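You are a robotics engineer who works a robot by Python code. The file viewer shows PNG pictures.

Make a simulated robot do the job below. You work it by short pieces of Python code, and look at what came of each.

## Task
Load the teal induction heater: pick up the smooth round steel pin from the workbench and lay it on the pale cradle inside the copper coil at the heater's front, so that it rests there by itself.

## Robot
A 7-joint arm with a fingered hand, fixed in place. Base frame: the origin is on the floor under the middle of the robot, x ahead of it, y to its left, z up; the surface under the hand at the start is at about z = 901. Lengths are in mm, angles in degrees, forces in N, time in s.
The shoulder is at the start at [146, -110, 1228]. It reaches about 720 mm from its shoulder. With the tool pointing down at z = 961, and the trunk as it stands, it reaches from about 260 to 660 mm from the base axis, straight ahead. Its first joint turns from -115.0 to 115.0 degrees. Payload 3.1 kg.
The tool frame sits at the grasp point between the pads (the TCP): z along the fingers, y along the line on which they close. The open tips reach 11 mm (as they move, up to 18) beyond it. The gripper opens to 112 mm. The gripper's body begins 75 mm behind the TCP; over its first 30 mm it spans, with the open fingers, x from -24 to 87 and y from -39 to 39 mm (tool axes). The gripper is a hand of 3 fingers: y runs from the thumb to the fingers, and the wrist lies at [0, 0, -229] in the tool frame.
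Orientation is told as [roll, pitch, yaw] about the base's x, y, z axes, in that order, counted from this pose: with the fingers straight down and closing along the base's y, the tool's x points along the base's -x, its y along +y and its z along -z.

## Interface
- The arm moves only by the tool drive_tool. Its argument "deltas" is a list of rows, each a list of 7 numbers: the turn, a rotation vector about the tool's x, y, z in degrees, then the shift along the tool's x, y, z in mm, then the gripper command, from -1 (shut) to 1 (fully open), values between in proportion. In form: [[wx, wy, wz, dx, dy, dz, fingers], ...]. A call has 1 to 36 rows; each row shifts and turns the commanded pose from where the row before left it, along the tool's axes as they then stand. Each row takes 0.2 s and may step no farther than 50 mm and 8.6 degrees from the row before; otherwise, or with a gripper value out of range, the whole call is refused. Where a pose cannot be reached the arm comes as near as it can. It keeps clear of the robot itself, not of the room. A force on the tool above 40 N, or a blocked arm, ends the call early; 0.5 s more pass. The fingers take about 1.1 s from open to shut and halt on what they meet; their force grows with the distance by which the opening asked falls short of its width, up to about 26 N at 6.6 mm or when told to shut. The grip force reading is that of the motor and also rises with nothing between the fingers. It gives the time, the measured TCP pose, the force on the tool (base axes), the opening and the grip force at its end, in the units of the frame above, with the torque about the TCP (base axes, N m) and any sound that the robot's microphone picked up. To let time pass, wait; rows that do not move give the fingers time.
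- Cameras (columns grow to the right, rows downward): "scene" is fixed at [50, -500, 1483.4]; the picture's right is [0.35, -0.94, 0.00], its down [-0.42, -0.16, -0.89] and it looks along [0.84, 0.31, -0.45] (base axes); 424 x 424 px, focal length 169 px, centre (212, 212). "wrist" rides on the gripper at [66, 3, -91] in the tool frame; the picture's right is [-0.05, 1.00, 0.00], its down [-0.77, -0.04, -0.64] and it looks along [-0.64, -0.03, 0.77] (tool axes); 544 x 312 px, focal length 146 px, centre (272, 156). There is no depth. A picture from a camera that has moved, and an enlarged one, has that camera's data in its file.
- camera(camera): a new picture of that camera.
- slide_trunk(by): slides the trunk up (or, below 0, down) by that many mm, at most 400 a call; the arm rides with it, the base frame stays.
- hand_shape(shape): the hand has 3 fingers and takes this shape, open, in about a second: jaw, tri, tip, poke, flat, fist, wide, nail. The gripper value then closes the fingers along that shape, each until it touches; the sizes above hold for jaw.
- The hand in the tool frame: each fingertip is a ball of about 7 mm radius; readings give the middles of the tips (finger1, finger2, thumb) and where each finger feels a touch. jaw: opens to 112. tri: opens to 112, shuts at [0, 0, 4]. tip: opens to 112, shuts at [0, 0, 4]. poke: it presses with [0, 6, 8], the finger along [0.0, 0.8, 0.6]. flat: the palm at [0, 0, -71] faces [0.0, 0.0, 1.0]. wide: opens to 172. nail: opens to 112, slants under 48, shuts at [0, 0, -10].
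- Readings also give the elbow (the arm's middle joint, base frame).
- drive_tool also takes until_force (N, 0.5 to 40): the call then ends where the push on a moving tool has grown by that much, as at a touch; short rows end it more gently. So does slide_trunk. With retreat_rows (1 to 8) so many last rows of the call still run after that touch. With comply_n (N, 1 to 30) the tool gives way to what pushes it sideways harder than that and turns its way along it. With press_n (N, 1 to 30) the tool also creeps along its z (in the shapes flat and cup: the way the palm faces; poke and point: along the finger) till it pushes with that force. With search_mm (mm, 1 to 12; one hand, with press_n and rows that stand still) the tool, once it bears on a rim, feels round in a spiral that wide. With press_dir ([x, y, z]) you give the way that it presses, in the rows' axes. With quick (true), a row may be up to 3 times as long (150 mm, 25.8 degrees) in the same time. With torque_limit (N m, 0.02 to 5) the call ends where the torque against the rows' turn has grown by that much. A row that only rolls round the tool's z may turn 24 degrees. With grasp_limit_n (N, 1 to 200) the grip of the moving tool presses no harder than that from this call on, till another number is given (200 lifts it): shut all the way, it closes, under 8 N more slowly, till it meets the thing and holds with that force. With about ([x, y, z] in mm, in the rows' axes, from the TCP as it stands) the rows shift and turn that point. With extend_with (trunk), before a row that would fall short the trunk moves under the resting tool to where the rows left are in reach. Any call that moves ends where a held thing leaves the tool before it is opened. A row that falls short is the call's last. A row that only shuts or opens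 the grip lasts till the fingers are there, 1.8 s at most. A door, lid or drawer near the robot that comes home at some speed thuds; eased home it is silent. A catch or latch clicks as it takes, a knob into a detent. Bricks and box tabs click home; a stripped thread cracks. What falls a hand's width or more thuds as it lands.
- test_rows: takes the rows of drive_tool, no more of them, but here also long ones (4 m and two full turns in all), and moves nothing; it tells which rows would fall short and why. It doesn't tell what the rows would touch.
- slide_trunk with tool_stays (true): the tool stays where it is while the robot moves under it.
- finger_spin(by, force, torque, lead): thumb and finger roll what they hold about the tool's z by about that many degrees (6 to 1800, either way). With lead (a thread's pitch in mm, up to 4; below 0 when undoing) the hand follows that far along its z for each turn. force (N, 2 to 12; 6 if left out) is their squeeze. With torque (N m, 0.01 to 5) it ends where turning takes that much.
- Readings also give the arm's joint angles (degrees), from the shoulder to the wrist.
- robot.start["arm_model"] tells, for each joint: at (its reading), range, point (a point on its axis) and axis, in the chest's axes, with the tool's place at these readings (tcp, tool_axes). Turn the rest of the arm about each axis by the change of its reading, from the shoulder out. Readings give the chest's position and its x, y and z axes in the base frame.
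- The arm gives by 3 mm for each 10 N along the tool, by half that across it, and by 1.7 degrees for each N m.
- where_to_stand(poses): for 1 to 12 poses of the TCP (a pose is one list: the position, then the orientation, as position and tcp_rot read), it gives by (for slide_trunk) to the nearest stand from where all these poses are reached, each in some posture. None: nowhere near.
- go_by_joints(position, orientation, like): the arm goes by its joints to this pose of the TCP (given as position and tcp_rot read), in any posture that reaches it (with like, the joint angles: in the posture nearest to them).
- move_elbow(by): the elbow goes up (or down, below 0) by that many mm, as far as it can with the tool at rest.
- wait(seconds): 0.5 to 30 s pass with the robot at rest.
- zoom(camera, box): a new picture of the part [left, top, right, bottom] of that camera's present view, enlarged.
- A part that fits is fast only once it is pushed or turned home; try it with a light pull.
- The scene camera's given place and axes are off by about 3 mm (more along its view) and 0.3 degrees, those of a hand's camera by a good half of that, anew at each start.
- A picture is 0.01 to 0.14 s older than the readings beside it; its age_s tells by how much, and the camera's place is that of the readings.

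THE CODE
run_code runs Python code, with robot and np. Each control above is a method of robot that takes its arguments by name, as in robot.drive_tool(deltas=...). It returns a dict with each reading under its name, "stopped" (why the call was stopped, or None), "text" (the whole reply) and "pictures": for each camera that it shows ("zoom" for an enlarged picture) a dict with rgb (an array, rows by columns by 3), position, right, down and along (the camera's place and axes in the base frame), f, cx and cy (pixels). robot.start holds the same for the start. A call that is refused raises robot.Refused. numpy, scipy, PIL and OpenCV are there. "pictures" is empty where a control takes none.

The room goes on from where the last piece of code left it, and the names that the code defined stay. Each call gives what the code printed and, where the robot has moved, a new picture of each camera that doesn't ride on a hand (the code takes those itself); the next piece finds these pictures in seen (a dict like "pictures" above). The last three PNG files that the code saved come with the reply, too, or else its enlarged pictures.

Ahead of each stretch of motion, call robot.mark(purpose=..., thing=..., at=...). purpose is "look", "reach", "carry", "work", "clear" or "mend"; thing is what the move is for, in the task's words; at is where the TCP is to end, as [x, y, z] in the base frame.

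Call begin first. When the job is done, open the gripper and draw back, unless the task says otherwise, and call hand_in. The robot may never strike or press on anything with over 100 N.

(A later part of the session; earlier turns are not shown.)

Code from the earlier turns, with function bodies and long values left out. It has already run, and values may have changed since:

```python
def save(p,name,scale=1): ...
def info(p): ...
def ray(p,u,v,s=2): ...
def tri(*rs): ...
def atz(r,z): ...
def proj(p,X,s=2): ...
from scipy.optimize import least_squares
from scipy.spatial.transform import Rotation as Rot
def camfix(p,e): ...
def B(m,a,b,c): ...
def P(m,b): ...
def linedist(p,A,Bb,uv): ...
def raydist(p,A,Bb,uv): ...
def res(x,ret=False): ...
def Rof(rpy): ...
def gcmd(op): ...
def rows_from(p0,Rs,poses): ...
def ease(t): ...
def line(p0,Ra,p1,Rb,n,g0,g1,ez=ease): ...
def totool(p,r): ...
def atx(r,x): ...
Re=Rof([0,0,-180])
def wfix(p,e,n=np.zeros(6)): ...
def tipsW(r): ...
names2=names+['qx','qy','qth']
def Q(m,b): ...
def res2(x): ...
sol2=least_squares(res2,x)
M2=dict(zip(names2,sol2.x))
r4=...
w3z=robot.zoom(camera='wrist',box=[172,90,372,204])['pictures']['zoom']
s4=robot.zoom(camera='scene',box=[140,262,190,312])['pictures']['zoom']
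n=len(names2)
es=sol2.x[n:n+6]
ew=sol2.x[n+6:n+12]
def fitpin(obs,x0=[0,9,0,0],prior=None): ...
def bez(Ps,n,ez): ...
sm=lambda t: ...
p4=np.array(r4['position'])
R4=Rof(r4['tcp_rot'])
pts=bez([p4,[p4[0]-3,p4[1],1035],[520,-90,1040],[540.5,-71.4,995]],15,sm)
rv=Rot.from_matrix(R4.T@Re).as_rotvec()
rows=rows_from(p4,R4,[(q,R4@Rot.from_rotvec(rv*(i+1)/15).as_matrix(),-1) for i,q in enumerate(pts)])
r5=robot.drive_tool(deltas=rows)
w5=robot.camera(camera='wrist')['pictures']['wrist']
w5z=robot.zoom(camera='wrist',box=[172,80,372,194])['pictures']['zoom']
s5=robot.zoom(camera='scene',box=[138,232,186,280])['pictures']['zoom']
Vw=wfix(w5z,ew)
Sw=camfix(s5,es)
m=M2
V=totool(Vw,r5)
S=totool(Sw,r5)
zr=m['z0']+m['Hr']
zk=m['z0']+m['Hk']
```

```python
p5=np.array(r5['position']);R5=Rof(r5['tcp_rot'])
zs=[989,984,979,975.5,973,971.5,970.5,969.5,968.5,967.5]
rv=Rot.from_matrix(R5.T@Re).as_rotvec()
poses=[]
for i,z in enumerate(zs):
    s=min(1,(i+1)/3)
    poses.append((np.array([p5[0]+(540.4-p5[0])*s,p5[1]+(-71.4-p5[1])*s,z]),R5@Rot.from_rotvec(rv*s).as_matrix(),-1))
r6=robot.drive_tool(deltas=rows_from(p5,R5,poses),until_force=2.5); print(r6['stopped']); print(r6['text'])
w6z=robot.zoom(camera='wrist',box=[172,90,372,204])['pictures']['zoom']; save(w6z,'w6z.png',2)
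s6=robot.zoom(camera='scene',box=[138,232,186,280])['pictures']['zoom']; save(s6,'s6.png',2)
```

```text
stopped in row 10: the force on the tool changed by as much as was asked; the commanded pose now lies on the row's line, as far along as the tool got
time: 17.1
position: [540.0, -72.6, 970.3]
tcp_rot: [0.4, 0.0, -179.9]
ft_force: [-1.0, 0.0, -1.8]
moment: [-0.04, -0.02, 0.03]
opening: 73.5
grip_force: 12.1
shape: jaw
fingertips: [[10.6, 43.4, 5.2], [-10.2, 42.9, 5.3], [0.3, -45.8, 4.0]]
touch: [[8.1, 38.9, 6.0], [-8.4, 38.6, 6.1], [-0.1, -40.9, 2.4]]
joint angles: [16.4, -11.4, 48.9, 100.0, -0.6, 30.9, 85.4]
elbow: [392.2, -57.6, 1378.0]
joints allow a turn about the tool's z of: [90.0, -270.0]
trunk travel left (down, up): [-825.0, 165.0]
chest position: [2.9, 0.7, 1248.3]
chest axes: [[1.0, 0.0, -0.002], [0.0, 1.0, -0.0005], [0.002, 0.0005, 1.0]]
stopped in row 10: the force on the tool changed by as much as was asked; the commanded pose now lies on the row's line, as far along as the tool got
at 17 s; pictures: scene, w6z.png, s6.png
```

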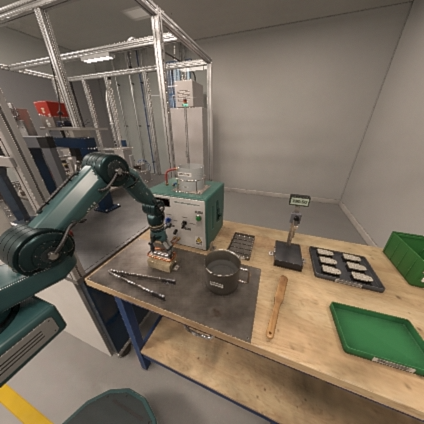

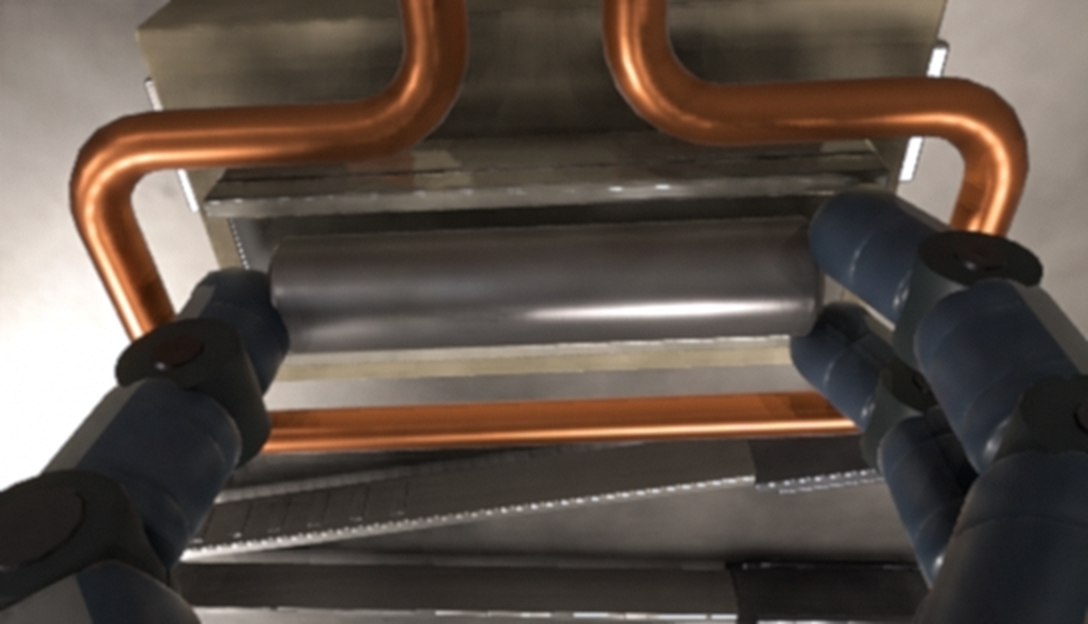

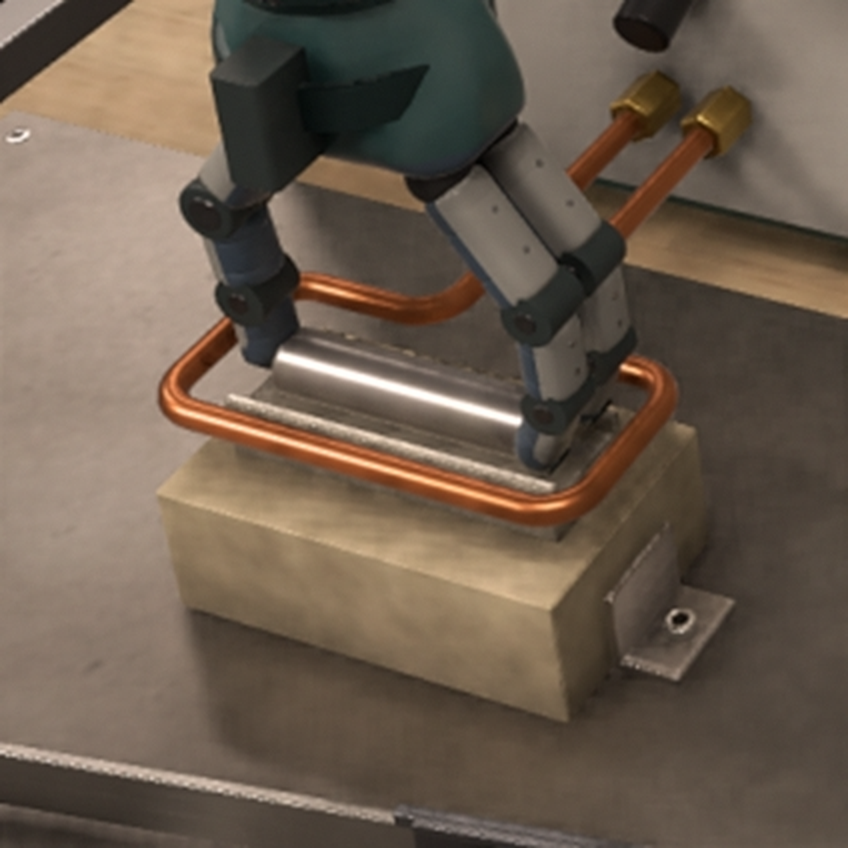

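```python
def aty(r,y):
    o,d=r; return np.round(o+d*(y-o[1])/d[1],1)
print('floor',aty(ray(Vw,280,260),-20.2),aty(ray(Vw,811,235),-119.5))
robot.mark(purpose='clear',thing='steel pin on the cradle',at=[480,-85,1090])
r7=robot.drive_tool(deltas=[[0,0,0,0,-0.8,0.5,gcmd(84)],[0,0,0,0,0,0,gcmd(84)]]); print(r7['text'])
w7z=robot.zoom(camera='wrist',box=[172,90,372,204])['pictures']['zoom']; save(w7z,'w7z.png',2)
s7=robot.zoom(camera='scene',box=[138,232,186,280])['pictures']['zoom']; save(s7,'s7.png',2)
```

```text
floor [540.5 -20.2 949.9] [ 541.2 -119.5  950.3]
time: 18.4
position: [540.6, -69.6, 970.0]
tcp_rot: [0.3, 0.1, -179.9]
ft_force: [1.2, 1.2, 0.3]
moment: [0.05, 0.02, 0.03]
opening: 83.6
grip_force: 0.0
shape: jaw
fingertips: [[10.1, 46.9, 5.1], [-10.4, 47.7, 5.4], [-0.5, -49.8, 4.0]]
joint angles: [16.4, -11.4, 49.1, 100.0, -0.5, 30.8, 85.3]
elbow: [393.8, -60.5, 1378.8]
joints allow a turn about the tool's z of: [90.0, -270.0]
trunk travel left (down, up): [-825.0, 165.0]
chest position: [2.9, 0.8, 1248.3]
chest axes: [[1.0, 0.0, -0.002], [0.0, 1.0, -0.0005], [0.002, 0.0005, 1.0]]
at 18 s; pictures: scene, w7z.png, s7.png
```

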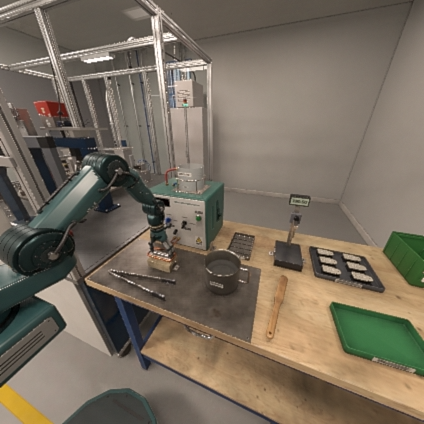

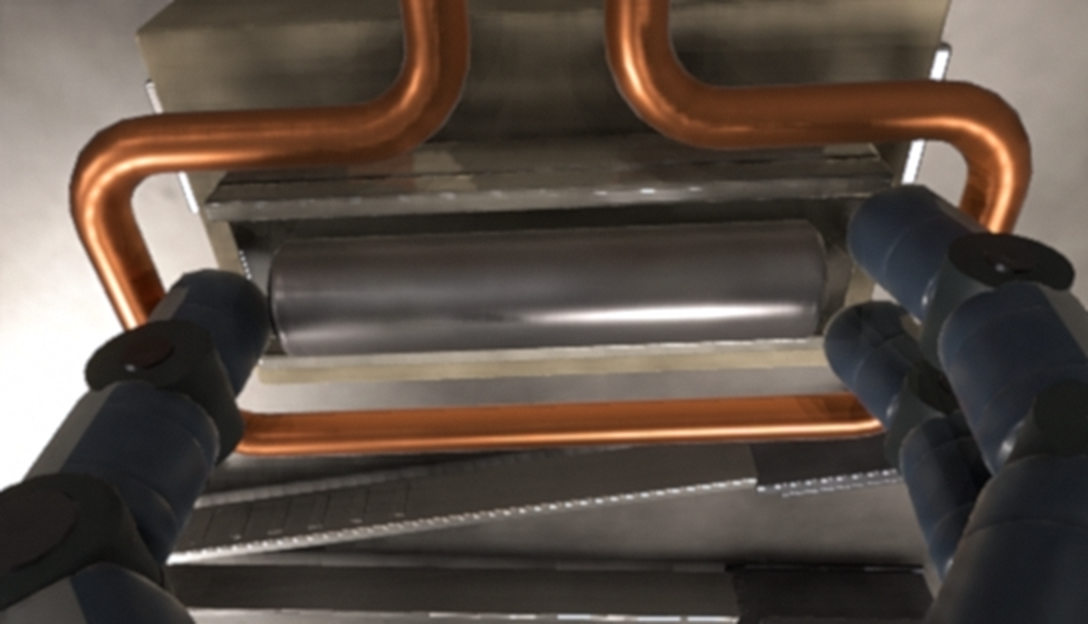

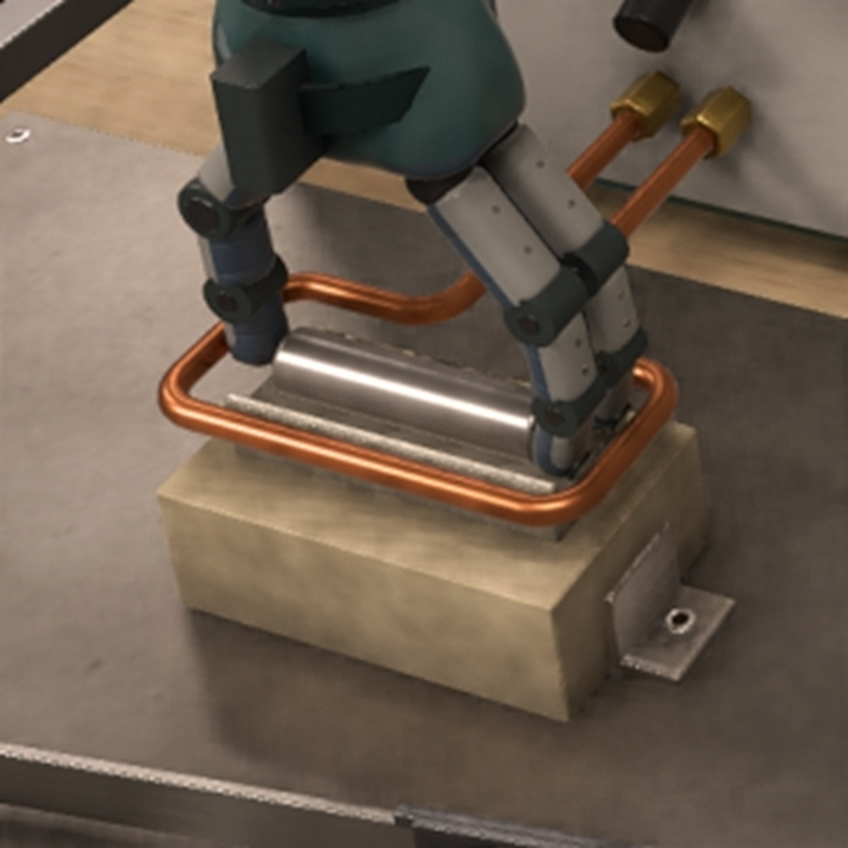

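```python
p7=np.array(r7['position']);R7=Rof(r7['tcp_rot'])
pts=bez([p7,[p7[0],p7[1],1040],[525,-73,1075],[480,-85,1090]],10,sm)
poses=[(q,R7,gcmd(84) if q[2]<1000 else min(1,gcmd(84+(q[2]-1000)*0.35))) for q in pts]
print(np.round(pts,1))
r8=robot.drive_tool(deltas=rows_from(p7,R7,poses)); print(r8['text'])
w8=robot.camera(camera='wrist')['pictures']['wrist']; save(w8,'w8.png',2)
s8=robot.zoom(camera='scene',box=[100,200,220,320])['pictures']['zoom']; save(s8,'s8.png',2)
s9=robot.zoom(camera='scene',box=[144,243,180,279])['pictures']['zoom']; save(s9,'s9.png',2)
```

```text
[[ 540.6  -69.6  976.2]
 [ 540.2  -69.7  988.1]
 [ 539.   -70.  1004.2]
 [ 536.2  -70.6 1022.9]
 [ 530.7  -71.9 1042.4]
 [ 521.5  -74.2 1060.3]
 [ 509.1  -77.4 1074.2]
 [ 496.1  -80.7 1083.1]
 [ 485.7  -83.5 1087.9]
 [ 480.   -85.  1090. ]]
time: 20.8
position: [479.5, -85.4, 1090.9]
tcp_rot: [0.3, 0.2, -179.8]
ft_force: [0.5, 0.2, -0.7]
moment: [-0.01, 0.01, -0.02]
opening: 112.0
grip_force: 0.1
shape: jaw
fingertips: [[9.3, 63.8, 4.0], [-9.2, 62.9, 3.8], [-0.5, -64.2, 3.9]]
joint angles: [19.1, -11.5, 18.6, 117.6, -0.4, 43.5, 82.5]
elbow: [298.4, -55.9, 1462.0]
joints allow a turn about the tool's z of: [100.0, -260.0]
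trunk travel left (down, up): [-825.0, 165.0]
chest position: [1.1, 0.9, 1247.5]
chest axes: [[1.0, 0.0, -0.0014], [0.0, 1.0, -0.0004], [0.0014, 0.0004, 1.0]]
at 21 s; pictures: scene, w8.png, s8.png, s9.png
```

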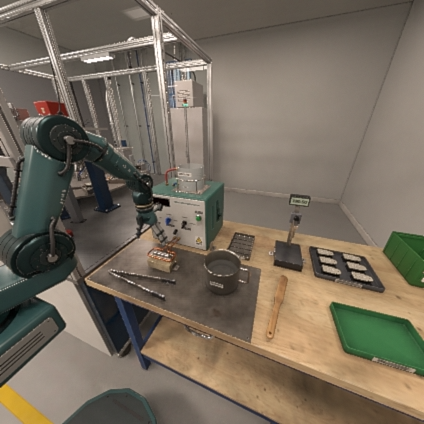

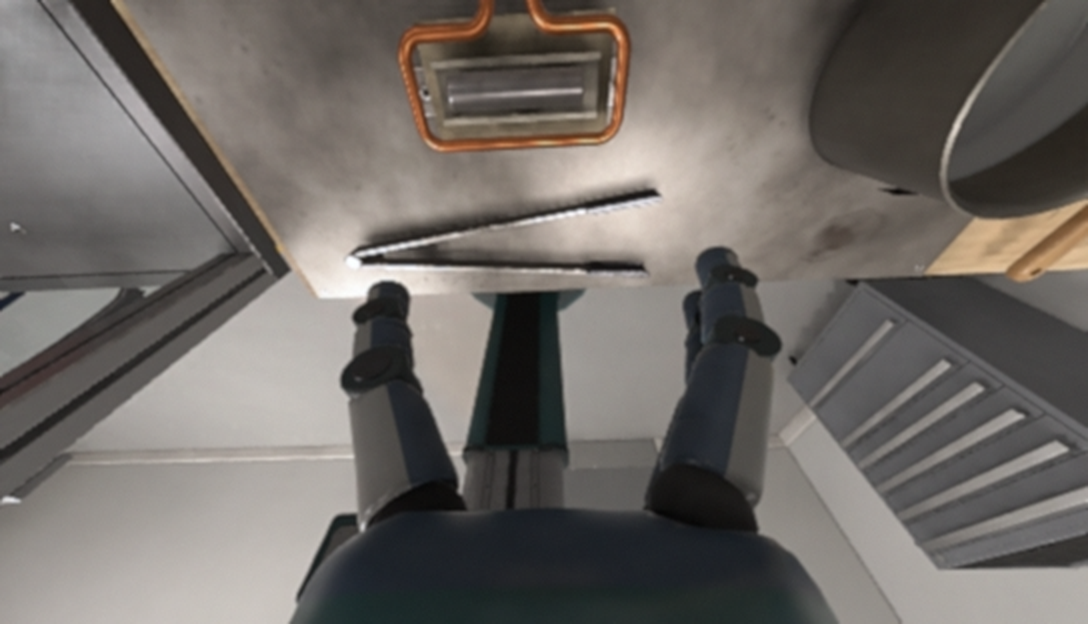

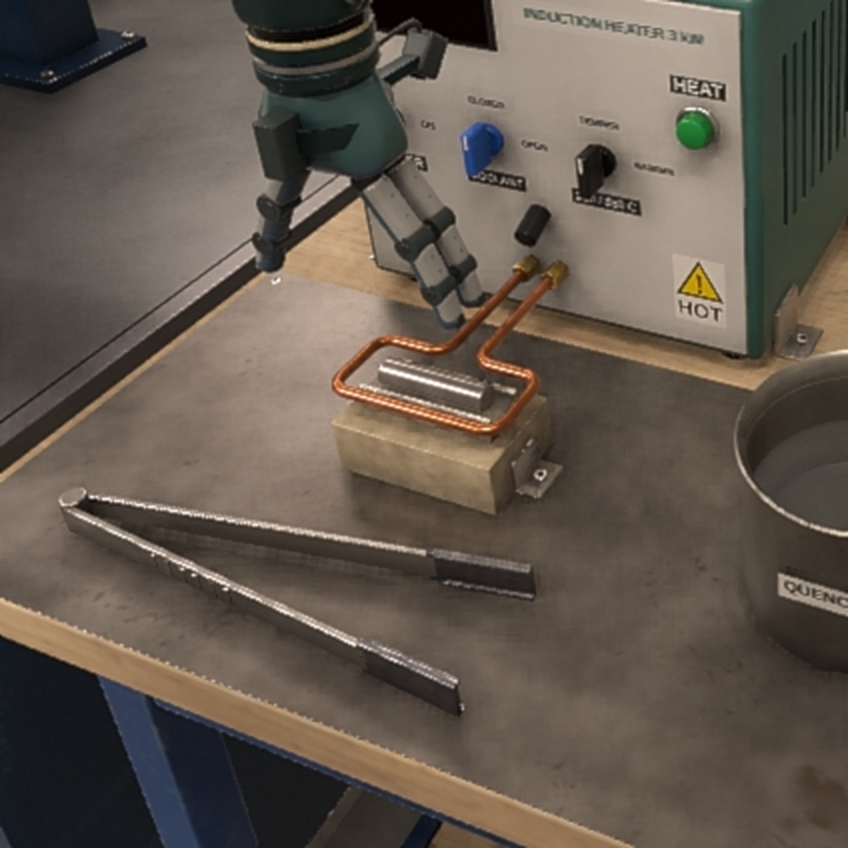

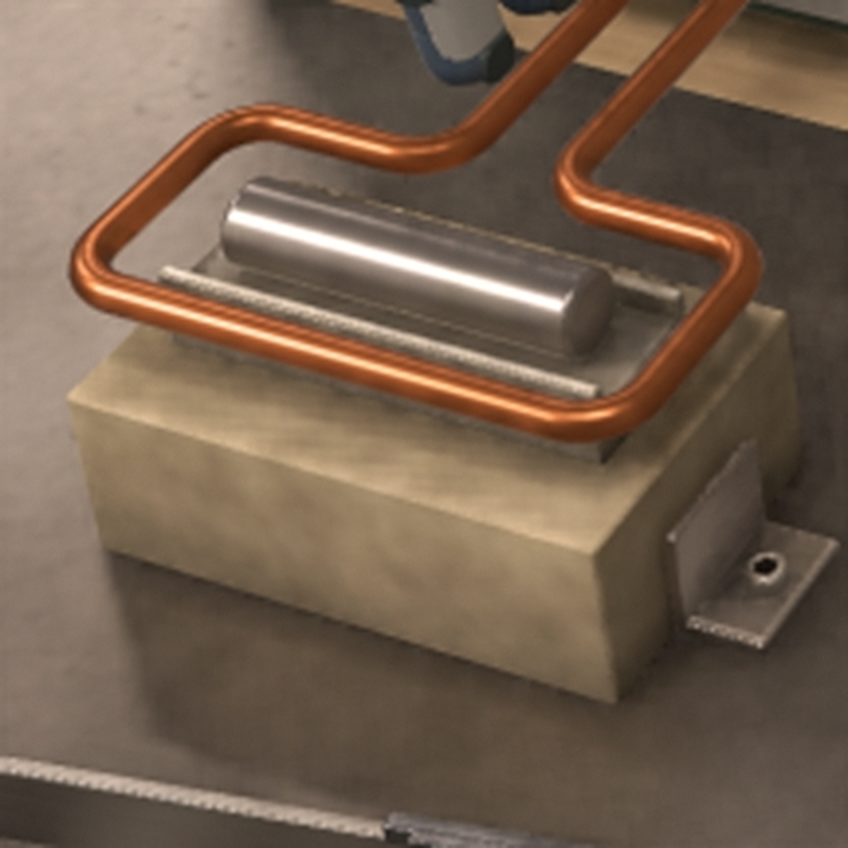

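Request:
hand_in()

```text
Handed in.
```

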